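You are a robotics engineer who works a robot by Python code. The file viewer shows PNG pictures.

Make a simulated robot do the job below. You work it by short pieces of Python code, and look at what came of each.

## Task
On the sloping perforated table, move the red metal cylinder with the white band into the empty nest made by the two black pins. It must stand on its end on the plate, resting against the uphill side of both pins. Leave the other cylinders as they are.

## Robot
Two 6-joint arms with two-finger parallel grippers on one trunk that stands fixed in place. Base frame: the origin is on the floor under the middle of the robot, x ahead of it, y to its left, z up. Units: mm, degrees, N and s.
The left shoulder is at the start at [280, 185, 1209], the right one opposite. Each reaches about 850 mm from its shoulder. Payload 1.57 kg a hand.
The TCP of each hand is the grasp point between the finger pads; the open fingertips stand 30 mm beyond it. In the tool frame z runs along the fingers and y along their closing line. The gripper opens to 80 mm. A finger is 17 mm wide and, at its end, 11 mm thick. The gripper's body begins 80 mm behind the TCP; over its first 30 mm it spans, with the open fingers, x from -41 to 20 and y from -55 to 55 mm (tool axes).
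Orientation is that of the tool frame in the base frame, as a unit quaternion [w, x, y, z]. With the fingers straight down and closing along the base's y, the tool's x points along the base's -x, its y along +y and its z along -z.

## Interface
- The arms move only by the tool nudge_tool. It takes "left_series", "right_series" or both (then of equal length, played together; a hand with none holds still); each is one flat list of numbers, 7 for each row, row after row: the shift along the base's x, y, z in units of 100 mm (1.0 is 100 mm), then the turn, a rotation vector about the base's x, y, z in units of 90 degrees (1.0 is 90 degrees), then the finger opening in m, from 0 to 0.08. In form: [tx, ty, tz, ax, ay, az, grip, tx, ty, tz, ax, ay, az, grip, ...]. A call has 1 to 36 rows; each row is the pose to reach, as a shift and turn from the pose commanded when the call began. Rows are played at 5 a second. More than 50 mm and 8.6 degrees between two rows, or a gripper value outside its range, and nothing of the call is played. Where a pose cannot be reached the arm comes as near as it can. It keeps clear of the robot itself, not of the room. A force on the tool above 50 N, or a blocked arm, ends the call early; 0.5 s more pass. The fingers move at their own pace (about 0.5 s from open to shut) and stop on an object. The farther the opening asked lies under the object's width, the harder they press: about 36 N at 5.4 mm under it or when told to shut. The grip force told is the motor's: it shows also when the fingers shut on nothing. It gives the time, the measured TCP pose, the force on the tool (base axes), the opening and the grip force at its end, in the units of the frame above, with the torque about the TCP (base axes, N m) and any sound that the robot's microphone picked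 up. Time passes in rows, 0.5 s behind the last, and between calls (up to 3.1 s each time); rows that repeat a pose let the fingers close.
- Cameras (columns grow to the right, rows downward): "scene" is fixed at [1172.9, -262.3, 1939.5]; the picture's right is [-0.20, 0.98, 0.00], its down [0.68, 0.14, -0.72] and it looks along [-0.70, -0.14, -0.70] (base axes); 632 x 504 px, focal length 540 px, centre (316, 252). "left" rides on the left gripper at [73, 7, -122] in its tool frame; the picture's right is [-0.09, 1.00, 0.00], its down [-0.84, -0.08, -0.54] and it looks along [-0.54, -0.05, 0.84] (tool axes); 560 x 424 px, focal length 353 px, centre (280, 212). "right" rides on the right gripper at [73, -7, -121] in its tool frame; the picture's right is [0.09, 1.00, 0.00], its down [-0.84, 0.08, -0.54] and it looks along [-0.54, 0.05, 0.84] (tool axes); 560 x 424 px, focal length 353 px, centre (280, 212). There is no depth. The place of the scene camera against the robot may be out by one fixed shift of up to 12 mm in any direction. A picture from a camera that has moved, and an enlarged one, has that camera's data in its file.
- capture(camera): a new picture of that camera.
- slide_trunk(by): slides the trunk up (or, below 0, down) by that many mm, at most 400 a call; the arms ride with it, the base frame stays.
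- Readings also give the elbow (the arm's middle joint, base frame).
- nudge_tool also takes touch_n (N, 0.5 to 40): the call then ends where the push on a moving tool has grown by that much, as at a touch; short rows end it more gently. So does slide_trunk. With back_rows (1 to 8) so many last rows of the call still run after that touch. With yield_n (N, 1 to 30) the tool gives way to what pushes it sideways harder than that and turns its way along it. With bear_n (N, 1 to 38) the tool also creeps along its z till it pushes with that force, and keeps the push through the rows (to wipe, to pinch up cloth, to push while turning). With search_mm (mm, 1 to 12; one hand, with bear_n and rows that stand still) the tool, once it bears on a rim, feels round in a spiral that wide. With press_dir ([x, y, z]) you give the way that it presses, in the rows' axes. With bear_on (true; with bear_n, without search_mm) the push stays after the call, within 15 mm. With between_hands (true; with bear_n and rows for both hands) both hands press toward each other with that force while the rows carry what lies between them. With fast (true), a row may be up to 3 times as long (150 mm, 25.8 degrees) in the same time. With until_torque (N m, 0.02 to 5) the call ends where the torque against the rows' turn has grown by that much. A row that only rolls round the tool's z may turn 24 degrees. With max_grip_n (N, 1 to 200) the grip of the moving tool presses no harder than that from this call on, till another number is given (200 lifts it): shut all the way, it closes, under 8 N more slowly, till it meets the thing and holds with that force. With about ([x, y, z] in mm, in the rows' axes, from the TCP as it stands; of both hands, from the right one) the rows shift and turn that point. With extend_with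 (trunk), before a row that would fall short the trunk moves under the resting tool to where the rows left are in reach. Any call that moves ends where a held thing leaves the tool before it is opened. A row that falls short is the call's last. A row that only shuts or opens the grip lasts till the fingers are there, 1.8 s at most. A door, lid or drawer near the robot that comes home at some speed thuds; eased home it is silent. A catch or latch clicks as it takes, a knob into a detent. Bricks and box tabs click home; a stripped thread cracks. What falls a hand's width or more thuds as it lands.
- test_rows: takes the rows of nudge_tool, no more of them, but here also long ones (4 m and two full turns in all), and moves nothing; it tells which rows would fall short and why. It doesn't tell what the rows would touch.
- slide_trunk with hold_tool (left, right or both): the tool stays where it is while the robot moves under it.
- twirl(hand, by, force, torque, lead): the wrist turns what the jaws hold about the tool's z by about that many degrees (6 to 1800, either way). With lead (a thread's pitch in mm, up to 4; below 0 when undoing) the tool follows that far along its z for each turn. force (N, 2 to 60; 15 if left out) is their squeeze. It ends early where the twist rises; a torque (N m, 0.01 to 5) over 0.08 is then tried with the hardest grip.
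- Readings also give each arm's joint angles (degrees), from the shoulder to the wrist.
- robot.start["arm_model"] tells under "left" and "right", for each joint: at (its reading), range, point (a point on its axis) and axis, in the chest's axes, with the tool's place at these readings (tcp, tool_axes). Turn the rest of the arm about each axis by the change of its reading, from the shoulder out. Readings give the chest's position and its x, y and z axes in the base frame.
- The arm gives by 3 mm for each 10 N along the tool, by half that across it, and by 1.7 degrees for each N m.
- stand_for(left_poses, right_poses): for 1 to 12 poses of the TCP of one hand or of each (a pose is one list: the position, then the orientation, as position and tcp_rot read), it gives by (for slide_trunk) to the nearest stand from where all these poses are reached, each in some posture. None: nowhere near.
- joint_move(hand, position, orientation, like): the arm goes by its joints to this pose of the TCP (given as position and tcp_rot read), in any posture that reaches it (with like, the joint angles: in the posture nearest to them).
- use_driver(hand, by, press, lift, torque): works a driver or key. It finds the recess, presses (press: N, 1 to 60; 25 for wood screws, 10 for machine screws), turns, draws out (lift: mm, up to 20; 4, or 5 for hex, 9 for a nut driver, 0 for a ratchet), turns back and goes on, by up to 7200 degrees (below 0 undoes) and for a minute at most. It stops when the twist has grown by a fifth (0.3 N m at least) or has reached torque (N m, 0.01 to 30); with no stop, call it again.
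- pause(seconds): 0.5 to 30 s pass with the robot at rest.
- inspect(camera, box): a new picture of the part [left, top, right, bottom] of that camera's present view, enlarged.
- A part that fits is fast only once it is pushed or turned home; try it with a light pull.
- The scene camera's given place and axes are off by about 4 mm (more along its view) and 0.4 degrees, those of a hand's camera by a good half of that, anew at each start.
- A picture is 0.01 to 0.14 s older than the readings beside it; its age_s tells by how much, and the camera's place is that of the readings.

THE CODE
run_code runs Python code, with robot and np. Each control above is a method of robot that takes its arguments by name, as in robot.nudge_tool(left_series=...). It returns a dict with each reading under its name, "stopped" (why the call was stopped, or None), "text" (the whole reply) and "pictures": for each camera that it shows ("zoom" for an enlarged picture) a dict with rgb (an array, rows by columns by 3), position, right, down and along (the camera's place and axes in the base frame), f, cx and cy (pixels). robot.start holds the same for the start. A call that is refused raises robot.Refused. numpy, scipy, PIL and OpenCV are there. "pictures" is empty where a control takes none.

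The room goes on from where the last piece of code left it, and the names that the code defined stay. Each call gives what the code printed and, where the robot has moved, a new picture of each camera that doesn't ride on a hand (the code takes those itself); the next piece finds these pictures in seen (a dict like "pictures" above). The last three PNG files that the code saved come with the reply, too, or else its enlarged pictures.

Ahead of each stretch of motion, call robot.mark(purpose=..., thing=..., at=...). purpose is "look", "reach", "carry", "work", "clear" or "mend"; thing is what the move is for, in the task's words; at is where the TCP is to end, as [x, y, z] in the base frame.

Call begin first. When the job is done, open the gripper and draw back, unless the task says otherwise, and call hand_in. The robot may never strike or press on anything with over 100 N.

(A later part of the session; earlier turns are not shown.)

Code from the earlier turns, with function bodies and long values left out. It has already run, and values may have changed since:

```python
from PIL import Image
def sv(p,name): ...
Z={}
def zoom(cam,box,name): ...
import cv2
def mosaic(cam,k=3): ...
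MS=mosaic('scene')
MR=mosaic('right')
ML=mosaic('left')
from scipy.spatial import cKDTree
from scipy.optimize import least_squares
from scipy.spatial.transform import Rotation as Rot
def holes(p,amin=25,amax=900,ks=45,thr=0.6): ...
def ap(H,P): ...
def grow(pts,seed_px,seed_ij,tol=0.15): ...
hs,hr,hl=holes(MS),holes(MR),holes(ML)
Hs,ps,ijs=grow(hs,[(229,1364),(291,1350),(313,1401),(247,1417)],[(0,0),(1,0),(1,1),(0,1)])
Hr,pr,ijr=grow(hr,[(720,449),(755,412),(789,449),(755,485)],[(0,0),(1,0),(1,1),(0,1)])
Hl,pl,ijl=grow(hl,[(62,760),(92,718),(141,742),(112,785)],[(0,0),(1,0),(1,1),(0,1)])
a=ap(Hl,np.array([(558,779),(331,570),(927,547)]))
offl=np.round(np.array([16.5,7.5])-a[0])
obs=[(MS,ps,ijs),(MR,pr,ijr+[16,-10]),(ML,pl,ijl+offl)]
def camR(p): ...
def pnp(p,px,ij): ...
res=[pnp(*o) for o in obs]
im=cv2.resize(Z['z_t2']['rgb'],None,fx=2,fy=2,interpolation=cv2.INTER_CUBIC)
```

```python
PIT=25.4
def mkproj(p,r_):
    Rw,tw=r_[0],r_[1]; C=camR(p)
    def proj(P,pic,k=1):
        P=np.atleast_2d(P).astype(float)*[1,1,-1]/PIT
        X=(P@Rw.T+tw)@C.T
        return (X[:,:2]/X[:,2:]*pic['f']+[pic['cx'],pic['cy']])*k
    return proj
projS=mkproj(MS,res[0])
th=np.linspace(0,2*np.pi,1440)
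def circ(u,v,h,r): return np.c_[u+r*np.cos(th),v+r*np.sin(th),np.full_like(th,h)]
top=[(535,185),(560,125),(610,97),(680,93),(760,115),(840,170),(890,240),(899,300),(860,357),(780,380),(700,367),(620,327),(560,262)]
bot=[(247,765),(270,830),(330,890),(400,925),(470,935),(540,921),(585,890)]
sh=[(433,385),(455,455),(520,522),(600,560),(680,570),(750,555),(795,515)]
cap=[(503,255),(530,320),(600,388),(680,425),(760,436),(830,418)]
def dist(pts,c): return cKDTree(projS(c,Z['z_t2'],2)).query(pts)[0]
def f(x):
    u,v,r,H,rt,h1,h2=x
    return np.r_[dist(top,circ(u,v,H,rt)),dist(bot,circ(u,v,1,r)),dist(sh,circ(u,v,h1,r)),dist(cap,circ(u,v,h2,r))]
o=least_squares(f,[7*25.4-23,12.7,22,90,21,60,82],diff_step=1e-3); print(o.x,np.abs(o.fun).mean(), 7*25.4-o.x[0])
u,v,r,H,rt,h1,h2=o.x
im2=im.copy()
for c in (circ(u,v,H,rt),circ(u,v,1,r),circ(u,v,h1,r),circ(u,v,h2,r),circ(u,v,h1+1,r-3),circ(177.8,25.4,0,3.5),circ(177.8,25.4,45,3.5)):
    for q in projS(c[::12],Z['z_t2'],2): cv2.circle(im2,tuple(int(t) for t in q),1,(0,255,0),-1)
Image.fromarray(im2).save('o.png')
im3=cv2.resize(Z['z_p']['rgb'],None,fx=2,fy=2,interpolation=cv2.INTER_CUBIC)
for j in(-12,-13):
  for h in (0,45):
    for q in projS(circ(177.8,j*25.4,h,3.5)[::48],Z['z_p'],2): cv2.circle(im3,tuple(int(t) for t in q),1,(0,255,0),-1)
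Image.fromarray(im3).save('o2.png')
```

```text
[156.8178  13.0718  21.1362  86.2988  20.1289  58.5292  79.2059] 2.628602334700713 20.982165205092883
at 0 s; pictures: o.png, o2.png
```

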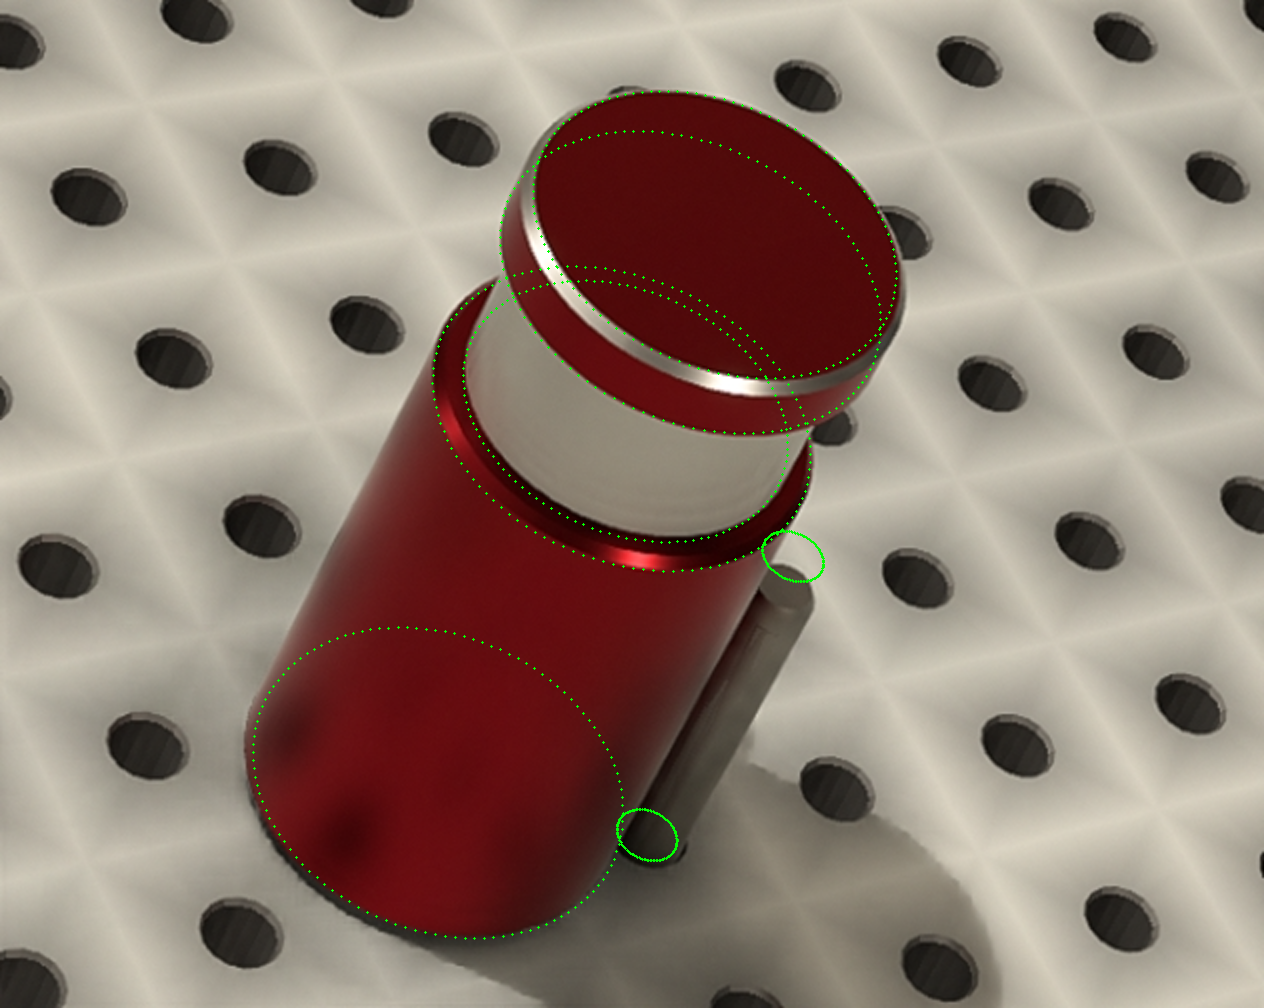

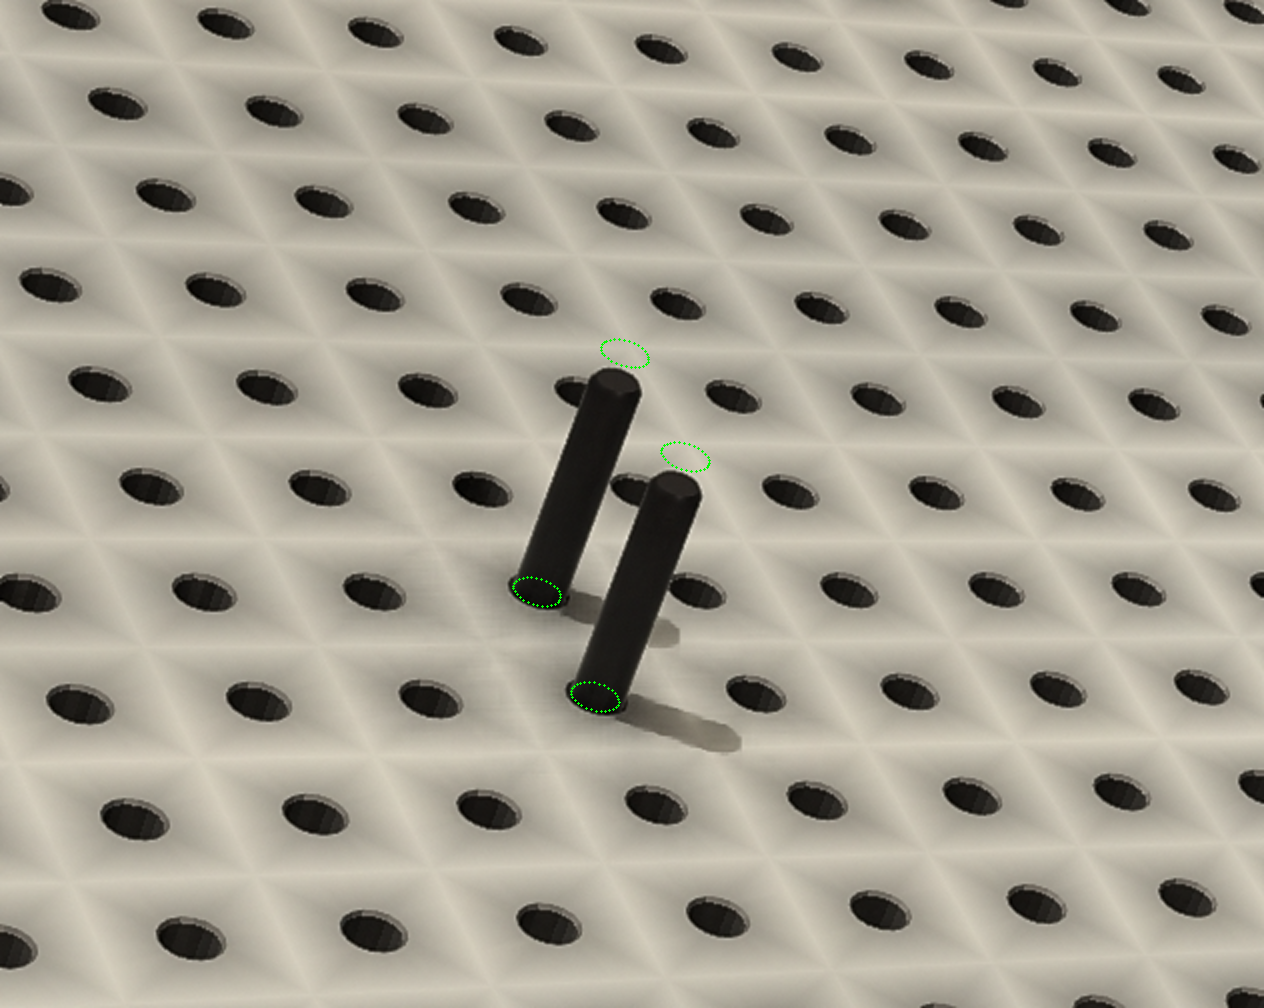

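```python
Rm=Rot.from_matrix([r_[0] for r_ in res]).mean().as_matrix()
U,V,N=Rm[:,0],Rm[:,1],-Rm[:,2]
ref=np.array([7,0.5,0])
Pref=np.mean([obs[k][0]['position']+PIT*(res[k][1]+res[k][0]@ref) for k in (1,2)],0)
O=Pref-PIT*(7*U+0.5*V)
def W(u,v,h): return O+u*U+v*V+h*N
Rg=Rot.from_matrix(np.c_[U,V,-N])
def q2R(q): return Rot.from_quat([q[1],q[2],q[3],q[0]])
def R2q(R): q=R.as_quat(); return [q[3],q[0],q[1],q[2]]
cmdP=np.array(robot.start['right_position']); cmdR=q2R(robot.start['right_tcp_rot'])
def rows(poses):
    out=[]
    for P,R_,g in poses: out+=list((np.array(P)-cmdP)/100)+list((R_*cmdR.inv()).as_rotvec(degrees=True)/90)+[g]
    return [float(t) for t in out]
UC=177.8-21.2
print(U,V,N,W(UC,12.7,50),W(UC,-12.5*PIT,50))
test=[(W(UC,12.7,145),Rg,.08),(W(UC,12.7,50),Rg,.08),(W(UC-3,12.7,115),Rg,.08),(W(UC-3,-150,115),Rg,.08),(W(UC-3,-12.5*PIT,115),Rg,.08),(W(UC,-12.5*PIT,50),Rg,.08),(W(UC,-12.5*PIT,200),Rg,.08)]
print(robot.test_rows(right_series=rows(test))['text'])
def ease(n):
    t=np.arange(1,n+1)/n; return 0.5-0.5*np.cos(np.pi*t)
def bez(Ps,s):
    Ps=[np.array(p,float) for p in Ps]
    while len(Ps)>1: Ps=[a*(1-s)+b*s for a,b in zip(Ps[:-1],Ps[1:])]
    return Ps[0]
def toplate(P): return np.array([(P-O)@U,(P-O)@V,(P-O)@N])
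pre=W(UC,12.7,140)
dR=(Rg*cmdR.inv()).as_rotvec()
path=[(bez([cmdP,(cmdP+W(UC,12.7,230))/2,W(UC,12.7,230),pre],s),Rot.from_rotvec(dR*s)*cmdR,.08) for s in ease(18)]
print(np.degrees(np.linalg.norm(dR)),[round(np.linalg.norm(a[0]-b[0])) for a,b in zip(path[:-1],path[1:])])
print(np.array([toplate(p[0]) for p in path]).round())
print(robot.test_rows(right_series=rows(path))['text'])
```

```text
[-0.6078  0.6067 -0.5123] [ 0.7067  0.7075 -0.0006] [-0.3621  0.3624  0.8588] [ 826.2555 -477.5951 1271.929 ] [ 592.9143 -711.2271 1272.1285]
every row is in reach
53.998270147486075 [14, 22, 30, 37, 42, 45, 45, 44, 40, 35, 30, 24, 19, 14, 10, 6, 2]
[[ 331. -318.  377.]
 [ 325. -307.  372.]
 [ 315. -288.  364.]
 [ 302. -263.  353.]
 [ 286. -233.  339.]
 [ 268. -199.  323.]
 [ 249. -163.  305.]
 [ 230. -126.  285.]
 [ 212.  -92.  265.]
 [ 195.  -61.  245.]
 [ 182.  -36.  224.]
 [ 172.  -16.  205.]
 [ 165.   -2.  187.]
 [ 160.    6.  171.]
 [ 158.   10.  158.]
 [ 157.   12.  148.]
 [ 157.   13.  142.]
 [ 157.   13.  140.]]
every row is in reach
at 0 s; pictures: scene
```

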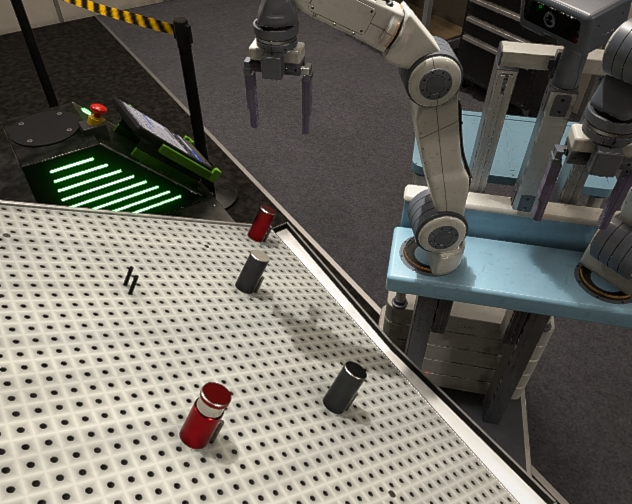

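```python
def go(path,**kw):
    global cmdP,cmdR,last
    last=robot.nudge_tool(right_series=rows(path),**kw)
    if not last['stopped']: cmdP,cmdR=np.array(path[-1][0]),path[-1][1]
    print('stopped:',last['stopped']); print('\n'.join(l for l in last['text'].split('\n') if not l.startswith('left')))
    F=np.array(last['right_force'])
    print('plate pos',toplate(np.array(last['right_position'])),'F uvn',F@U,F@V,F@N,'rot err',(Rg.inv()*q2R(last['right_tcp_rot'])).as_rotvec(degrees=True))
    return last
robot.mark(purpose='reach',thing='red metal cylinder with the white band',at=[float(t) for t in W(UC,12.7,50)])
r1=go(path)
M1=mosaic('right'); sv(M1,'m1.png')
```

```text
stopped: None
time: 4.0
right_position: [795.4, -446.1, 1351.0]
right_tcp_rot: [0.243, 0.368, 0.892, -0.101]
right_force: [-1.0, 0.3, 0.4]
right_torque: [0.01, 0.0, 0.0]
right_finger_gap: 80.0
right_grip_force: 0.0
right_joint angles: [22.5, 27.0, 0.0, 58.3, -12.3, 66.4, 24.4]
right_elbow: [444.0, -252.4, 1485.2]
right joints allow a turn about the tool's z of: [140.0, -190.0]
trunk travel left (down, up): [-804.0, 186.0]
chest position: [280.4, -0.2, 1208.9]
chest axes: [[1.0, 0.0, -0.0002], [0.0, 1.0, 0.0001], [0.0002, -0.0001, 1.0]]
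plate pos [153.9512  13.1319 140.4933] F uvn 0.5849104939651005 -0.4946439922434938 0.8143752421254711 rot err [-0.0179  0.3103 -0.1123]
at 4 s; pictures: scene, m1.png
```

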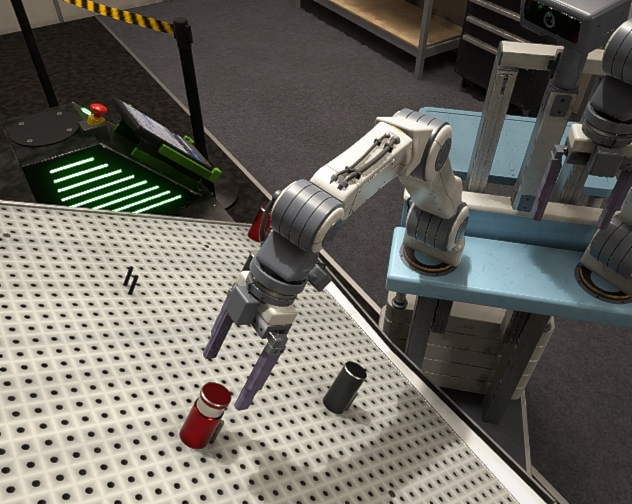

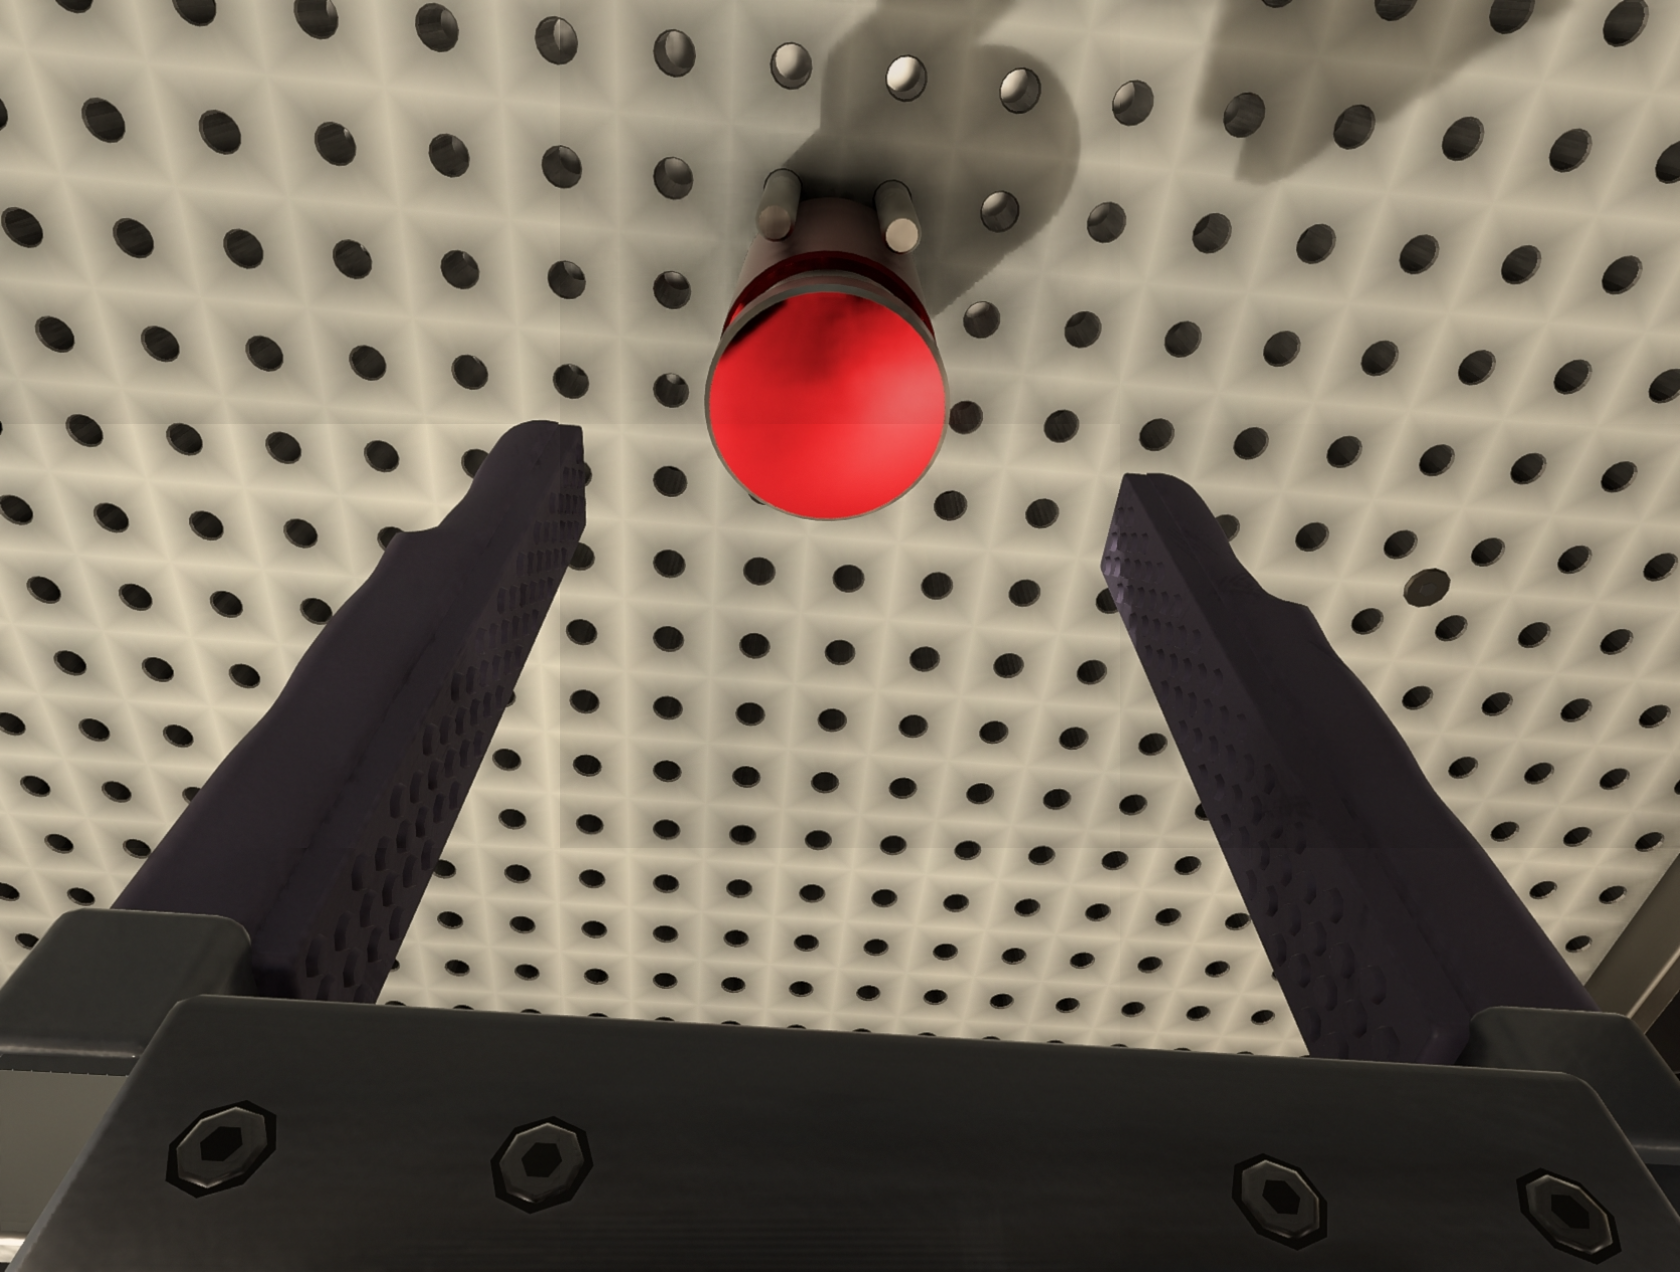

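```python
h1_=holes(M1,amin=60,amax=2500,ks=71)
H1,p1,ij1=grow(h1_,[(448,155),(335,144),(352,258),(460,269)],[(7,-3),(7,-4),(6,-4),(6,-3)])
print(ap(H1,np.array([(1427,587),(783,188),(892,200)])))
res1=pnp(M1,p1,ij1); print(res1)
print('ref from here',M1['position']+PIT*(res1[1]+res1[0]@ref),'old',Pref)
def ray(pic,r_,px):
    d=camR(pic).T@np.array([(px[0]-pic['cx'])/pic['f'],(px[1]-pic['cy'])/pic['f'],1]); d=r_[0].T@d*[1,1,-1]
    return r_[3]*PIT*[1,1,-1], d/np.linalg.norm(d)
def inplate(pic,r_,P): return (r_[0].T@(np.array(P)-pic['position']-PIT*r_[1]))*[1,1,-1]
rr=robot.capture(camera='right'); print(rr['text'])
print('TCP in plate',inplate(M1,res1,last['right_position']))
print('cam',res1[3]*PIT)
for px in [(582,427),(586,524),(1125,474),(1101,568)]:
    c,d=ray(M1,res1,px)
    print([ (c+d*(h-c[2])/d[2]).round(1) for h in (106,110,114)])
zoom('scene',[185,325,285,425],'z_f')
imf=cv2.resize(Z['z_f']['rgb'],None,fx=2,fy=2,interpolation=cv2.INTER_CUBIC); Image.fromarray(imf).save('zf2.png')
```

```text
179 180 0.30187646992399664 5.362470607196518
[[ 3.5077  7.509 ]
 [ 7.0153 -0.0046]
 [ 7.008   0.9967]]
(array([[-0.6069,  0.7089,  0.3594],
       [ 0.6091,  0.7053, -0.3627],
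       [-0.5106, -0.0012, -0.8598]]), array([ 8.8706, -9.3614, -4.3574]), np.float64(0.3115624650406317), array([  8.8606,   0.3091, -10.3298]))
ref from here [ 828.411  -482.3246 1218.0249] old [ 831.4759 -482.855  1218.1282]
taken
TCP in plate [152.0038  14.6877 139.3375]
cam [ 225.0591    7.8523 -262.3761]
[array([159.4, -25.7, 106. ]), array([161.1, -24.9, 110. ]), array([162.8, -24. , 114. ])]
[array([142.5, -25.7, 106. ]), array([144.7, -24.8, 110. ]), array([146.8, -23.9, 114. ])]
[array([159.7,  60.4, 106. ]), array([161.3,  59.1, 110. ]), array([163. ,  57.7, 114. ])]
[array([142.4,  60.5, 106. ]), array([144.5,  59.2, 110. ]), array([146.6,  57.8, 114. ])]
z_f (504, 632, 3) {'position': array([1172.9, -262.3, 1939.5]), 'right': array([-0.196 ,  0.9806,  0.    ]), 'down': array([ 0.682 ,  0.1363, -0.7186]), 'along': array([-0.7046, -0.1409, -0.6955]), 'f': 2723.4, 'cx': 724.2, 'cy': -367.9, 'age_s': 0.085}
at 4 s; pictures: z_f.png, zf2.png
```

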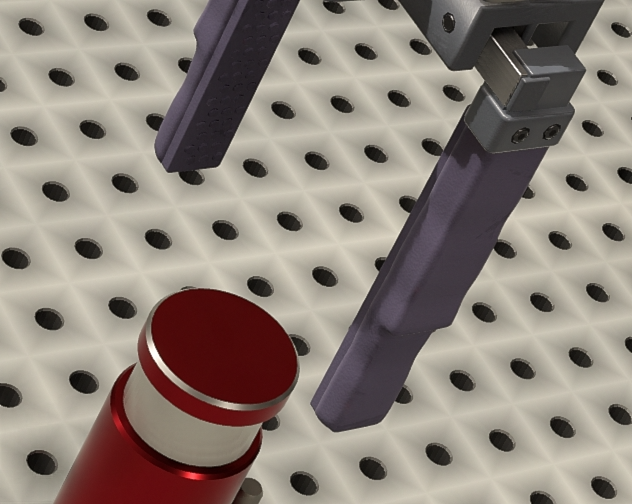

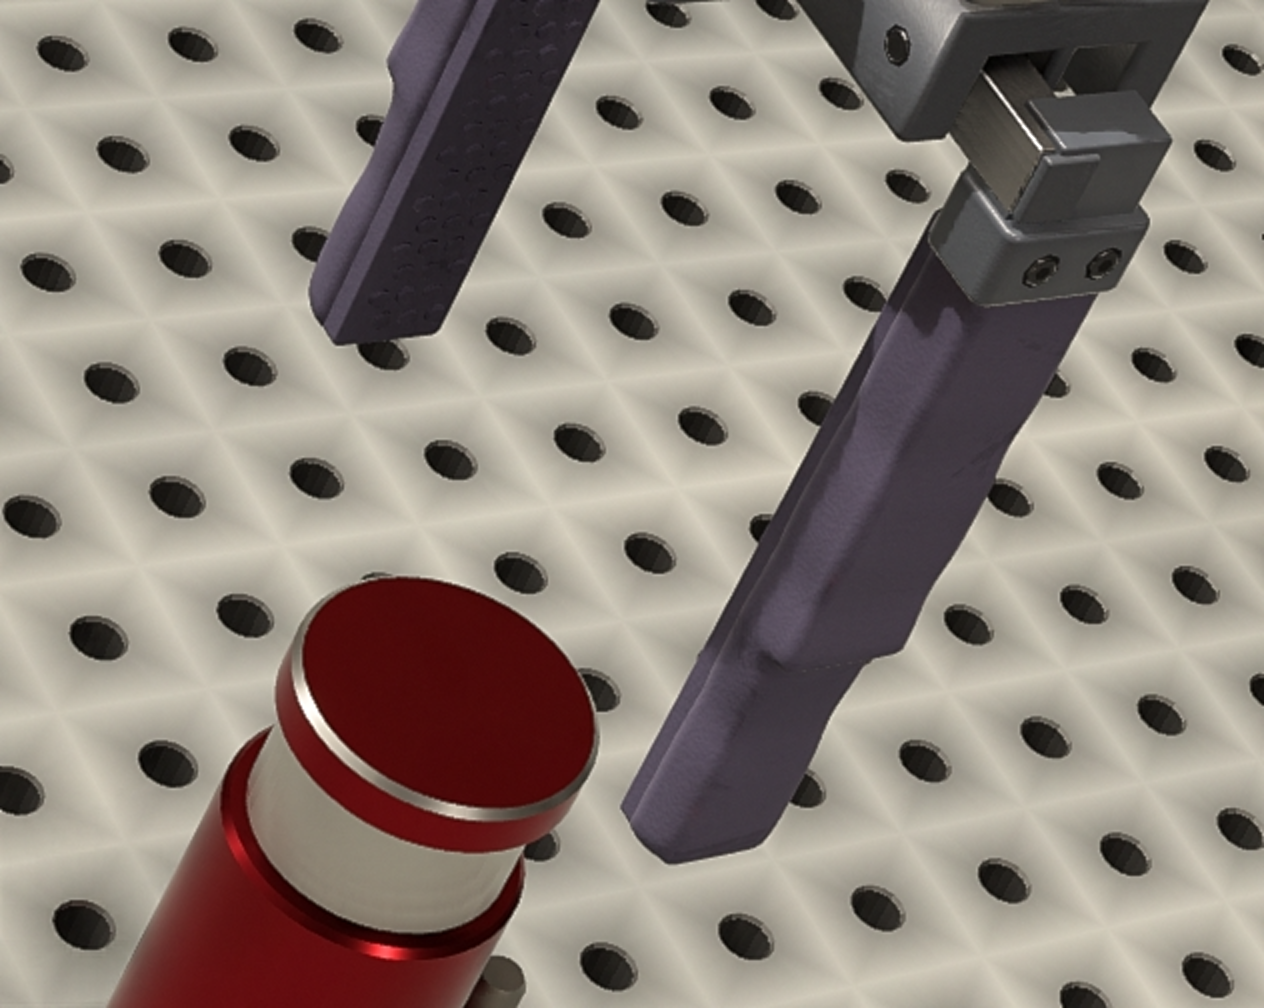

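```python
def tri(rays):
    A=sum(np.eye(3)-np.outer(d,d) for c,d in rays); b=sum((np.eye(3)-np.outer(d,d))@c for c,d in rays)
    P=np.linalg.solve(A,b); return P.round(2),[round(float(np.linalg.norm(np.cross(P-c,d))),2) for c,d in rays]
for a,b in [((582,427),(438,333)),((586,524),(334,344)),((1101,568),(622,809))]:
    print(tri([ray(M1,res1,a),ray(Z['z_f'],res[0],np.array(b)/2)]))
proj1=mkproj(M1,res1)
t1=[(705,400),(828,520),(950,405),(828,284),(742,487),(914,487)]
o=least_squares(lambda x:cKDTree(proj1(circ(x[0],x[1],85.5,x[2]),M1)).query(t1)[0],[156,12,21],diff_step=1e-3);print(o.x,o.fun)
print(np.array(M1['position'])-q2R(last['right_tcp_rot']).apply([0,0,0])-last['right_position'], q2R(last['right_tcp_rot']).inv().apply(np.array(M1['position'])-last['right_position']), q2R(robot.start['right_tcp_rot']).inv().apply(np.array(MR['position'])-robot.start['right_position']))
```

```text
(array([162.88, -23.96, 114.24]), [0.01, 0.01])
(array([146.74, -24.06, 114.14]), [0.16, 0.16])
(array([146.89,  57.88, 114.25]), [0.19, 0.19])
[158.0775  12.6359  21.4242] [0.5269 0.2268 0.4825 0.6536 0.2401 0.3745]
[-93.4  84.3  68.5] [  73.4976   -6.2161 -122.8078] [  72.4      -5.7912 -122.7778]
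at 4 s; pictures: none, as the robot has not moved
```

```python
P0=cmdP.copy(); Pg=P0+2.5*U-4.2*V-90*N
path=[(bez([P0,Pg+60*N,Pg+30*N,Pg],s),Rg,0.08-0.016*s) for s in ease(8)]
robot.mark(purpose='reach',thing='red metal cylinder with the white band',at=[float(t) for t in Pg])
r2=go(path)
M2=mosaic('right'); sv(M2,'m2.png')
zoom('scene',[155,360,265,470],'z_g')
imf=cv2.resize(Z['z_g']['rgb'],None,fx=2,fy=2,interpolation=cv2.INTER_CUBIC); Image.fromarray(imf).save('zg2.png')
```

```text
stopped: None
time: 6.2
right_position: [821.0, -479.6, 1272.4]
right_tcp_rot: [0.245, 0.368, 0.891, -0.099]
right_force: [0.1, 0.2, -0.7]
right_torque: [-0.02, 0.01, -0.02]
right_finger_gap: 62.9
right_grip_force: 0.1
right_joint angles: [24.9, 34.0, 0.0, 62.2, -12.0, 55.1, 24.4]
right_elbow: [472.2, -274.5, 1462.1]
right joints allow a turn about the tool's z of: [140.0, -190.0]
trunk travel left (down, up): [-804.0, 186.0]
chest position: [280.3, -0.2, 1208.9]
chest axes: [[1.0, 0.0, -0.0001], [0.0, 1.0, 0.0], [0.0001, 0.0, 1.0]]
plate pos [158.337    7.5673  51.5811] F uvn 0.4191821886290798 0.21259903195264515 -0.5648786987919905 rot err [-0.2949  0.1626  0.0096]
z_g (504, 632, 3) {'position': array([1172.9, -262.3, 1939.5]), 'right': array([-0.196 ,  0.9806,  0.    ]), 'down': array([ 0.682 ,  0.1363, -0.7186]), 'along': array([-0.7046, -0.1409, -0.6955]), 'f': 2475.8, 'cx': 801.7, 'cy': -494.8, 'age_s': 0.089}
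at 6 s; pictures: scene, m2.png, z_g.png, zg2.png
```

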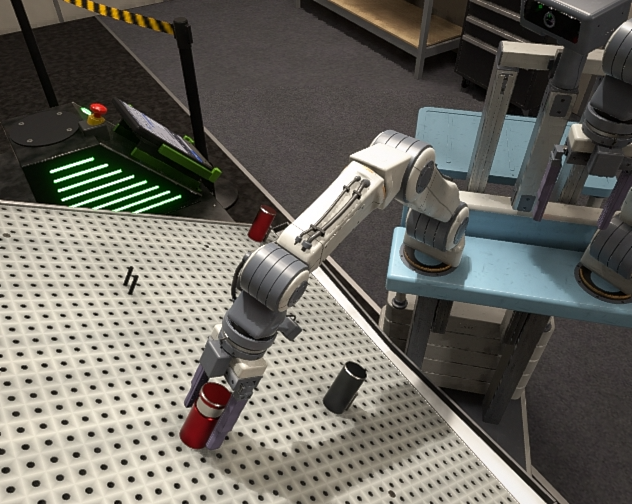

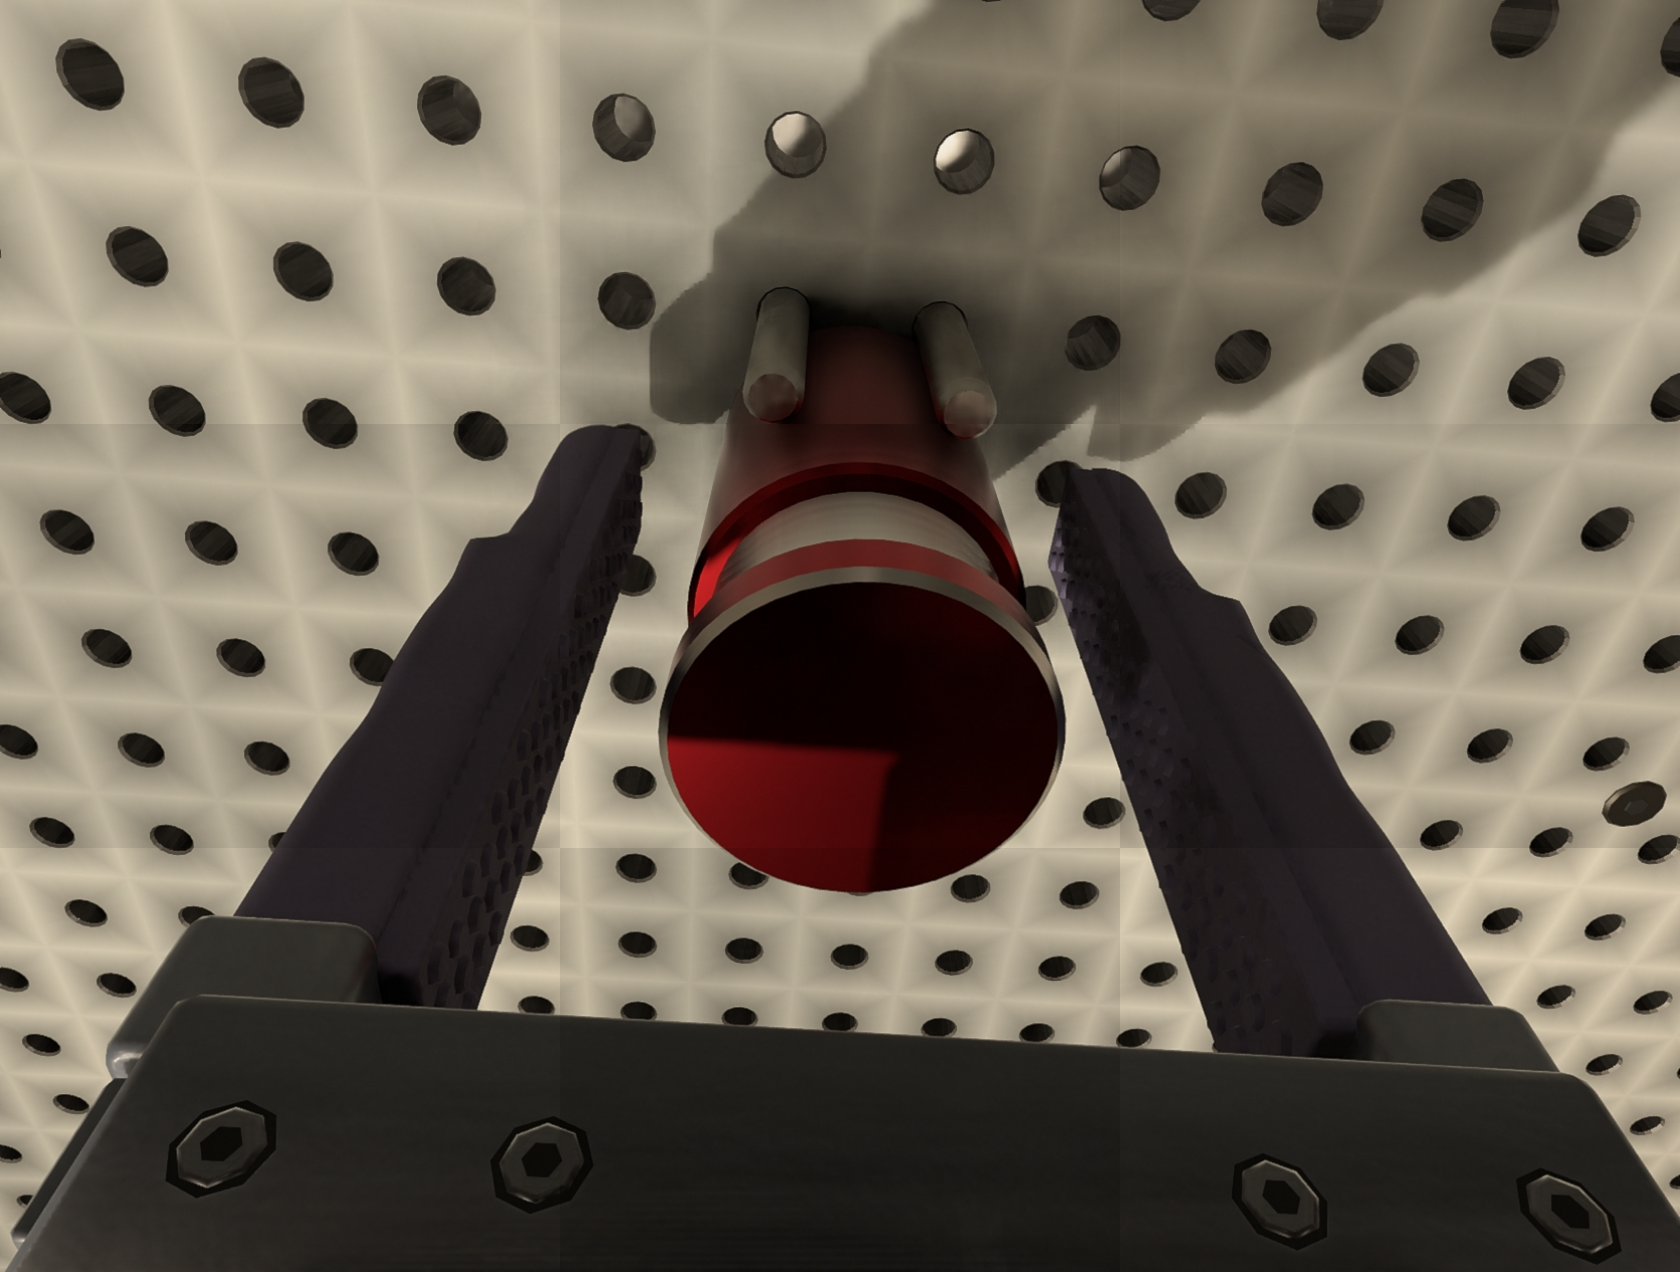

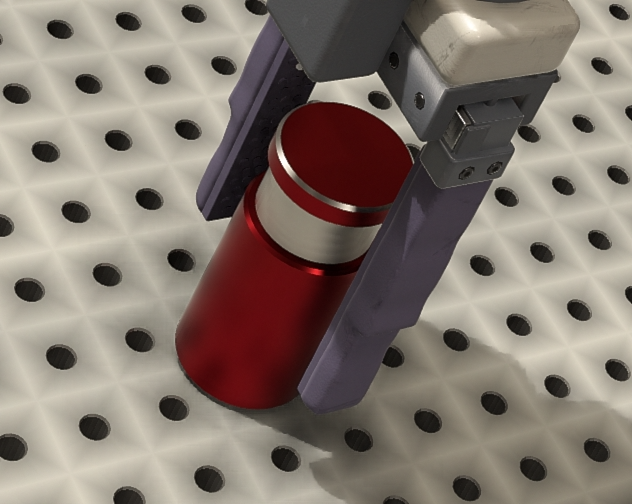

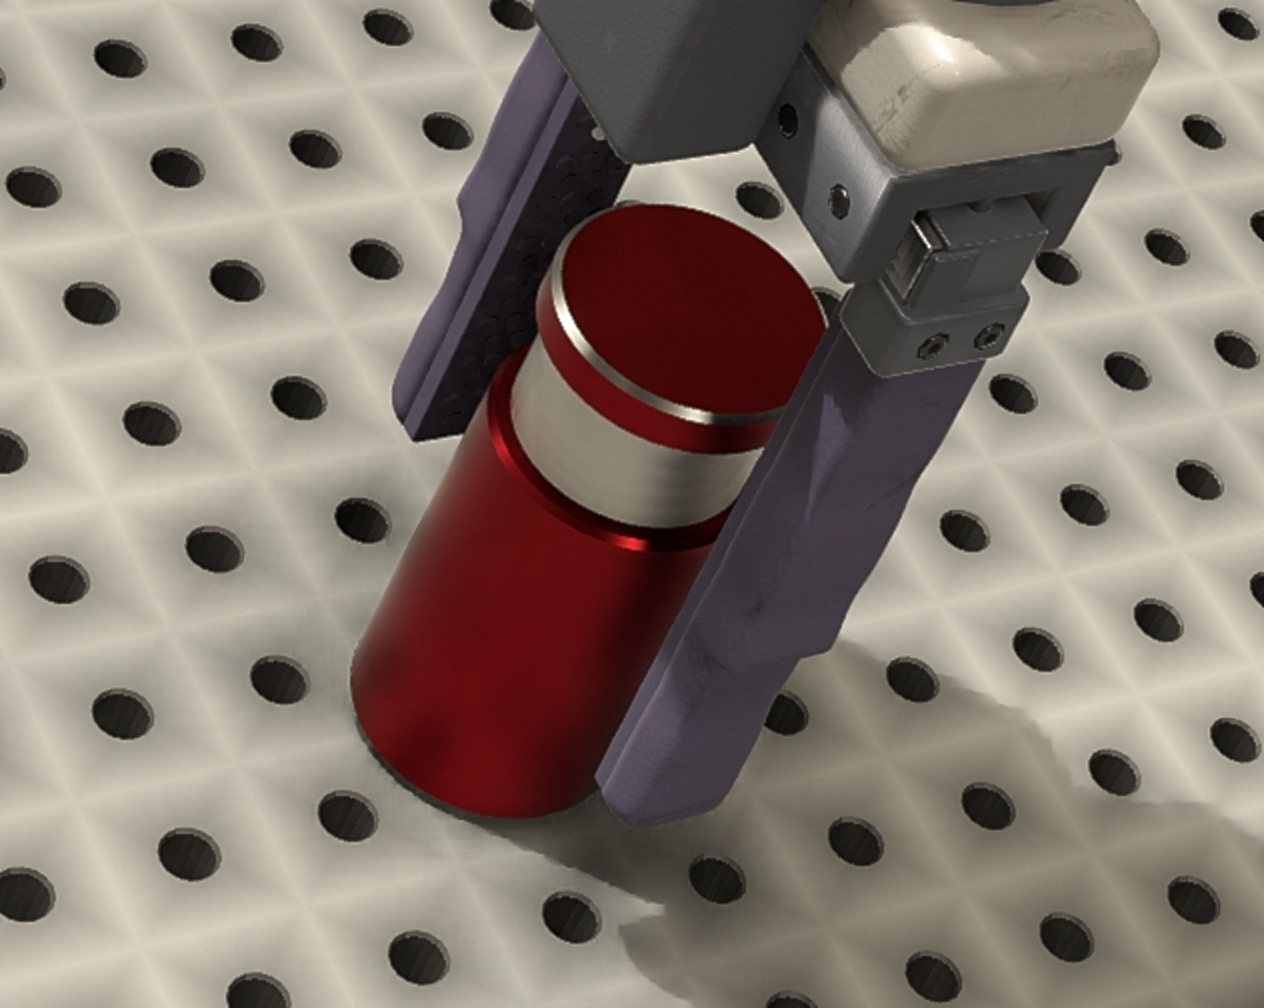

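```python
h2_=holes(M2,amin=100,amax=5000,ks=101)
H2,p2,ij2=grow(h2_,[(303,271),(137,256),(177,410),(330,422)],[(7,-3),(7,-4),(6,-4),(6,-3)])
res2=pnp(M2,p2,ij2); print(res2)
def camplate(pic,r_):  # camera axes (rows) and position in plate coords
    return (camR(pic)@r_[0])*[1,1,-1], r_[3]*PIT*[1,1,-1]
A1,c1=camplate(M1,res1); tipc=A1@(np.array([154.8,16.9,114.2])-c1)
A2,c2=camplate(M2,res2); print('tips',c2+A2.T@tipc,'TCP',inplate(M2,res2,last['right_position']))
proj2=mkproj(M2,res2)
t2=[(667,737),(862,582),(1058,735),(862,891),(720,631),(1003,631)]
o=least_squares(lambda x:np.r_[cKDTree(proj2(circ(*x),M2)).query(t2)[0],dist(top,circ(*x))],[157,12,86,20],diff_step=1e-3);print(o.x,o.fun)
```

```text
80 81 0.8342547202124511 4.798735040917725
(array([[-0.609 ,  0.7073,  0.359 ],
       [ 0.6076,  0.7069, -0.3621],
       [-0.5099, -0.0023, -0.8602]]), array([ 7.8224, -8.009 , -1.2625]), np.float64(0.8828859870705077), array([ 8.986 ,  0.1258, -6.7944]))
tips [157.6666  12.591   24.576 ] TCP [155.2074   9.3308  49.7897]
[157.8046  12.5149  85.3765  20.3013] [0.526  2.2939 3.7967 3.5756 2.1506 0.2977 0.3662 2.9938 2.1609 1.1929
 3.7374 6.4077 3.4678 1.7025 2.0404 0.113  2.6056 3.3021 4.8358]
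at 6 s; pictures: none, as the robot has not moved
```

```python
r3=go([(Pg,Rg,0.0)])
M3=mosaic('right'); sv(M3,'m3.png')
def fitgrid(M,guessP=None,amax=5000,ks=101):
    h_=holes(M,amin=60,amax=amax,ks=ks)
    # seed with predicted projection from the grasp reference
    Ow=M2['position']+PIT*res2[1]; Rw=res2[0]
    C=camR(M); d=np.c_[(h_-[M['cx'],M['cy']])/M['f'],np.ones(len(h_))]@C@Rw
    c=Rw.T@(M['position']-Ow)/PIT
    ij=(c+d*(-c[2]/d[:,2:]))[:,:2]; r=np.round(ij); dv=np.median(ij-r,0)
    ok=np.linalg.norm(ij-r-dv,axis=1)<0.15
    r_=pnp(M,h_[ok],r[ok]); A,cc=camplate(M,r_)
    print('n',ok.sum(),len(h_),'dv',dv,'err',r_[2],'tips',cc+A.T@tipc,'rot vs grasp',Rot.from_matrix(A.T@A2).as_rotvec(degrees=True))
    return r_
res3=fitgrid(M3)
```

```text
stopped: None
time: 7.2
right_position: [821.1, -479.5, 1272.5]
right_tcp_rot: [0.245, 0.369, 0.891, -0.099]
right_force: [0.4, -0.2, 0.0]
right_mean force: [-0.09, 0.15, 0.31]
right_torque: [-0.05, 0.0, 0.02]
right_finger_gap: 42.7
right_grip_force: 36.7
right_joint angles: [24.9, 34.0, 0.0, 62.1, -12.1, 55.2, 24.4]
right_elbow: [472.2, -274.5, 1462.1]
right joints allow a turn about the tool's z of: [140.0, -190.0]
trunk travel left (down, up): [-804.0, 186.0]
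chest position: [280.3, -0.1, 1208.9]
chest axes: [[1.0, 0.0, -0.0001], [0.0, 1.0, 0.0], [0.0001, 0.0, 1.0]]
plate pos [158.2856   7.7086  51.667 ] F uvn -0.36447055594208666 0.14115715851947266 -0.21733814770990997 rot err [-0.2667  0.1743  0.1116]
n 84 85 dv [-0.0021  0.0024] err 1.0266737838293125 tips [157.5628  12.7732  24.6976] rot vs grasp [-0.0767 -0.0223 -0.0059]
at 7 s; pictures: scene, m3.png
```

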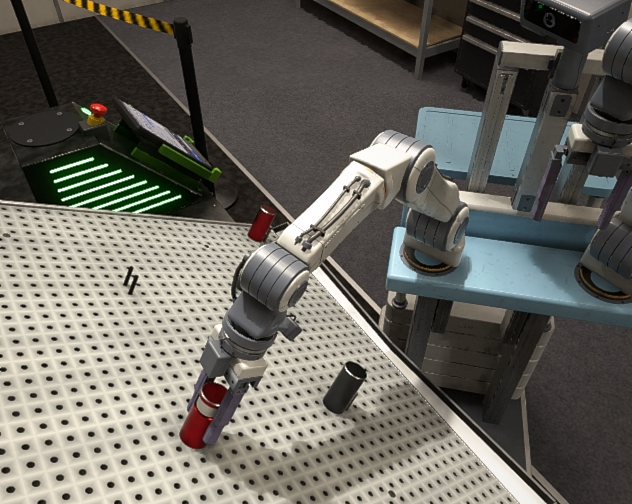

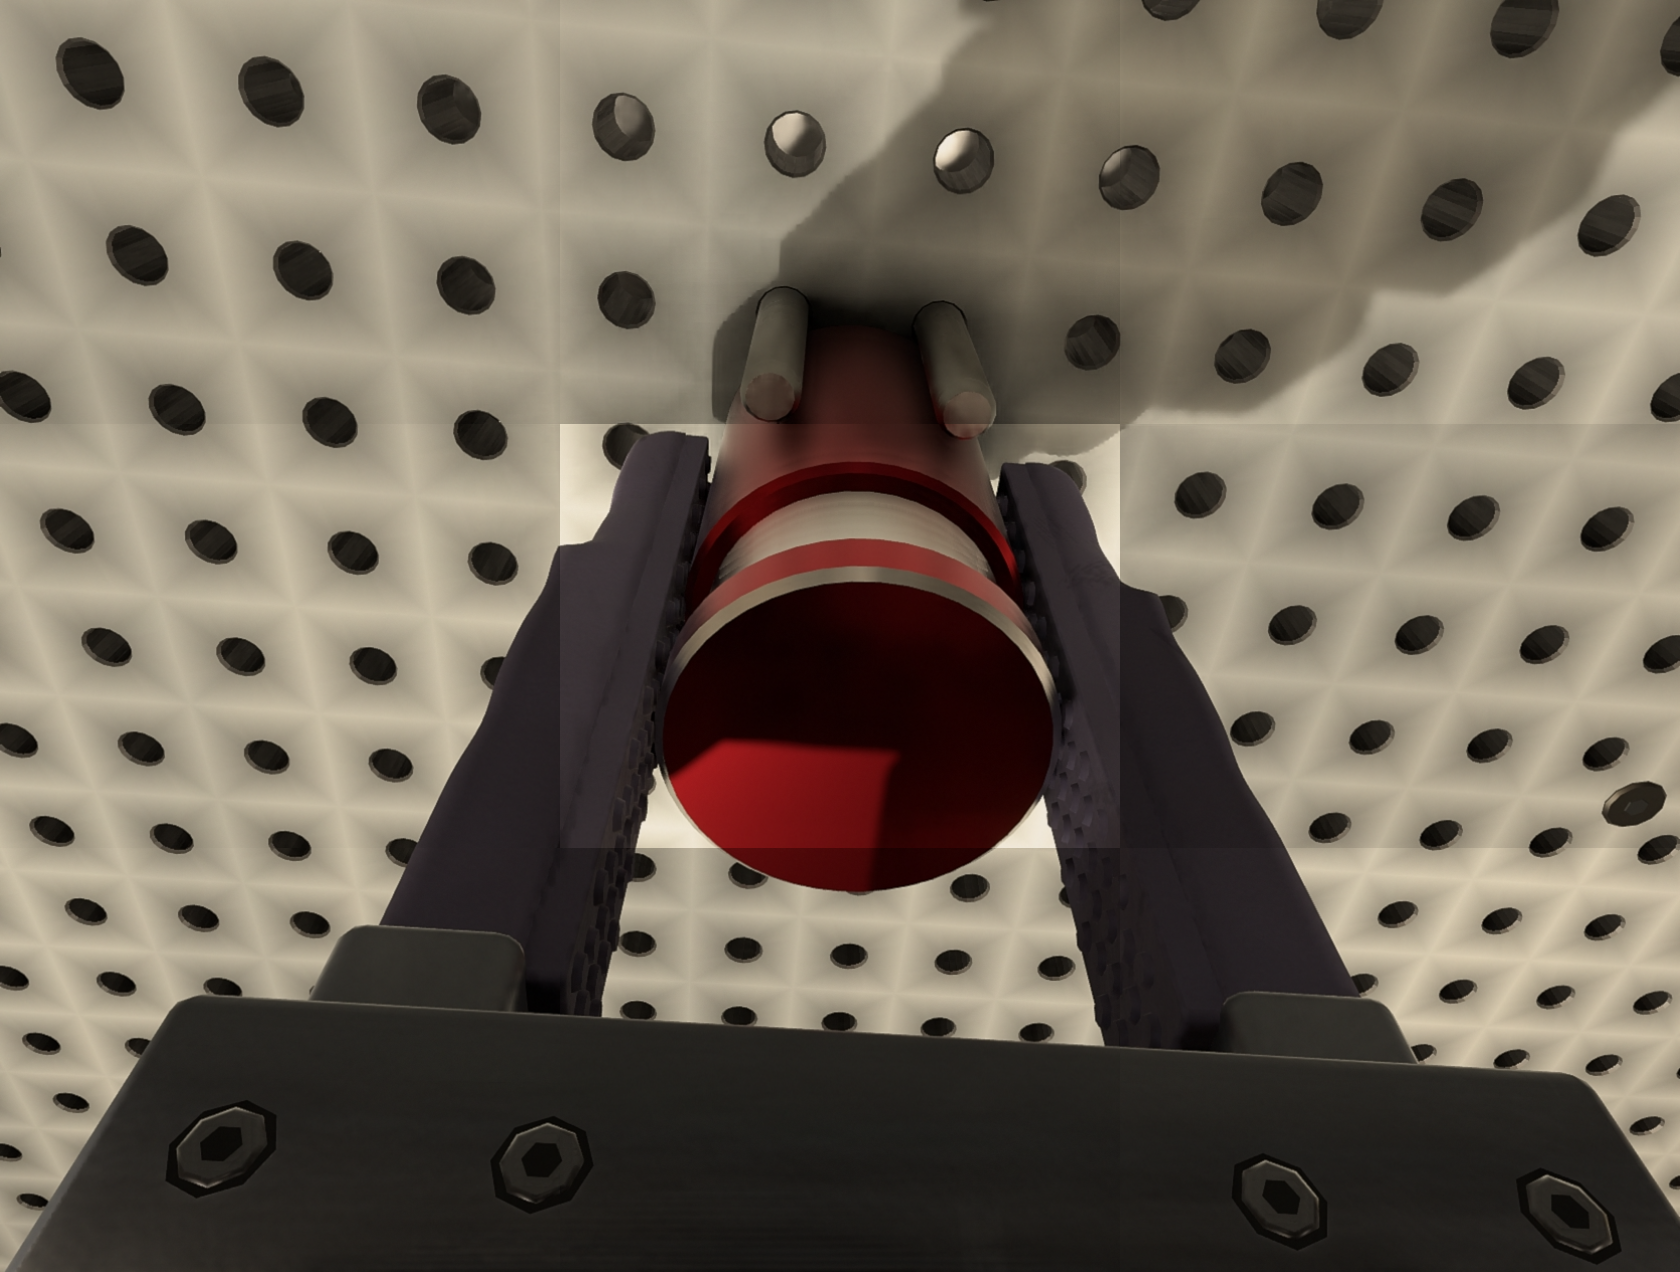

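```python
Pt=Pg-13*PIT*V
ctrl=[Pg,Pg-12*U+45*N,Pg-14*U+75*N,Pt-14*U+75*N,Pt-14*U+55*N,Pt-12*U+16*N]
ss=np.linspace(0,1,600); B=np.array([bez(ctrl,s) for s in ss]); L_=np.r_[0,np.cumsum(np.linalg.norm(np.diff(B,axis=0),axis=1))]
path=[(bez(ctrl,np.interp(e*L_[-1],L_,ss)),Rg,0.0) for e in ease(20)]
print(np.array([toplate(p[0])-toplate(Pg) for p in path]).round(1))
t=robot.test_rows(right_series=rows(path))['text']; print(t)
assert 'every row' in t
robot.mark(purpose='carry',thing='red metal cylinder with the white band',at=[float(x) for x in Pt])
r4=go(path)
M4=mosaic('right'); sv(M4,'m4.png'); res4=fitgrid(M4)
zoom('scene',[65,215,185,320],'z_4')
```

```text
[[  -0.6   -0.     2.3]
 [  -2.3   -0.2    9.1]
 [  -4.9   -2.5   20. ]
 [  -7.5  -11.4   32.5]
 [  -9.4  -27.9   42.5]
 [ -10.7  -49.5   49.8]
 [ -11.7  -74.6   55.1]
 [ -12.3 -102.    58.9]
 [ -12.8 -131.1   61.5]
 [ -13.1 -161.    62.9]
 [ -13.4 -191.    63.2]
 [ -13.5 -220.2   62.4]
 [ -13.6 -247.9   60.5]
 [ -13.6 -273.3   57.4]
 [ -13.5 -295.6   52.7]
 [ -13.3 -313.9   45.9]
 [ -12.9 -325.9   36. ]
 [ -12.5 -329.8   25.3]
 [ -12.1 -330.2   18.4]
 [ -12.  -330.2   16. ]]
every row is in reach
stopped: None
time: 11.6
right_position: [590.3, -716.4, 1291.0]
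right_tcp_rot: [0.246, 0.368, 0.891, -0.101]
right_force: [-0.7, 0.5, -2.7]
right_torque: [0.03, 0.02, 0.01]
right_finger_gap: 42.7
right_grip_force: 36.2
right_joint angles: [63.2, 33.6, 0.0, 59.2, 11.0, 58.1, -21.7]
right_elbow: [373.5, -373.8, 1465.4]
right joints allow a turn about the tool's z of: [190.0, -150.0]
trunk travel left (down, up): [-804.0, 186.0]
chest position: [280.4, -0.4, 1208.9]
chest axes: [[1.0, 0.0, -0.0002], [0.0, 1.0, 0.0002], [0.0002, -0.0002, 1.0]]
plate pos [ 145.3824 -323.019    65.2785] F uvn 2.1121323878397167 -0.1392612367493268 -1.8840124957593938 rot err [-0.1329 -0.024  -0.035 ]
n 92 93 dv [ 0.0801 -0.0469] err 0.5670201790478834 tips [ 144.2393 -319.0366   39.3762] rot vs grasp [-0.1289  0.1492 -0.1484]
z_4 (504, 632, 3) {'position': array([1172.9, -262.3, 1939.5]), 'right': array([-0.196 ,  0.9806,  0.    ]), 'down': array([ 0.682 ,  0.1363, -0.7186]), 'along': array([-0.7046, -0.1409, -0.6955]), 'f': 2593.7, 'cx': 1232.8, 'cy': 177.6, 'age_s': 0.074}
at 12 s; pictures: scene, m4.png, z_4.png
```

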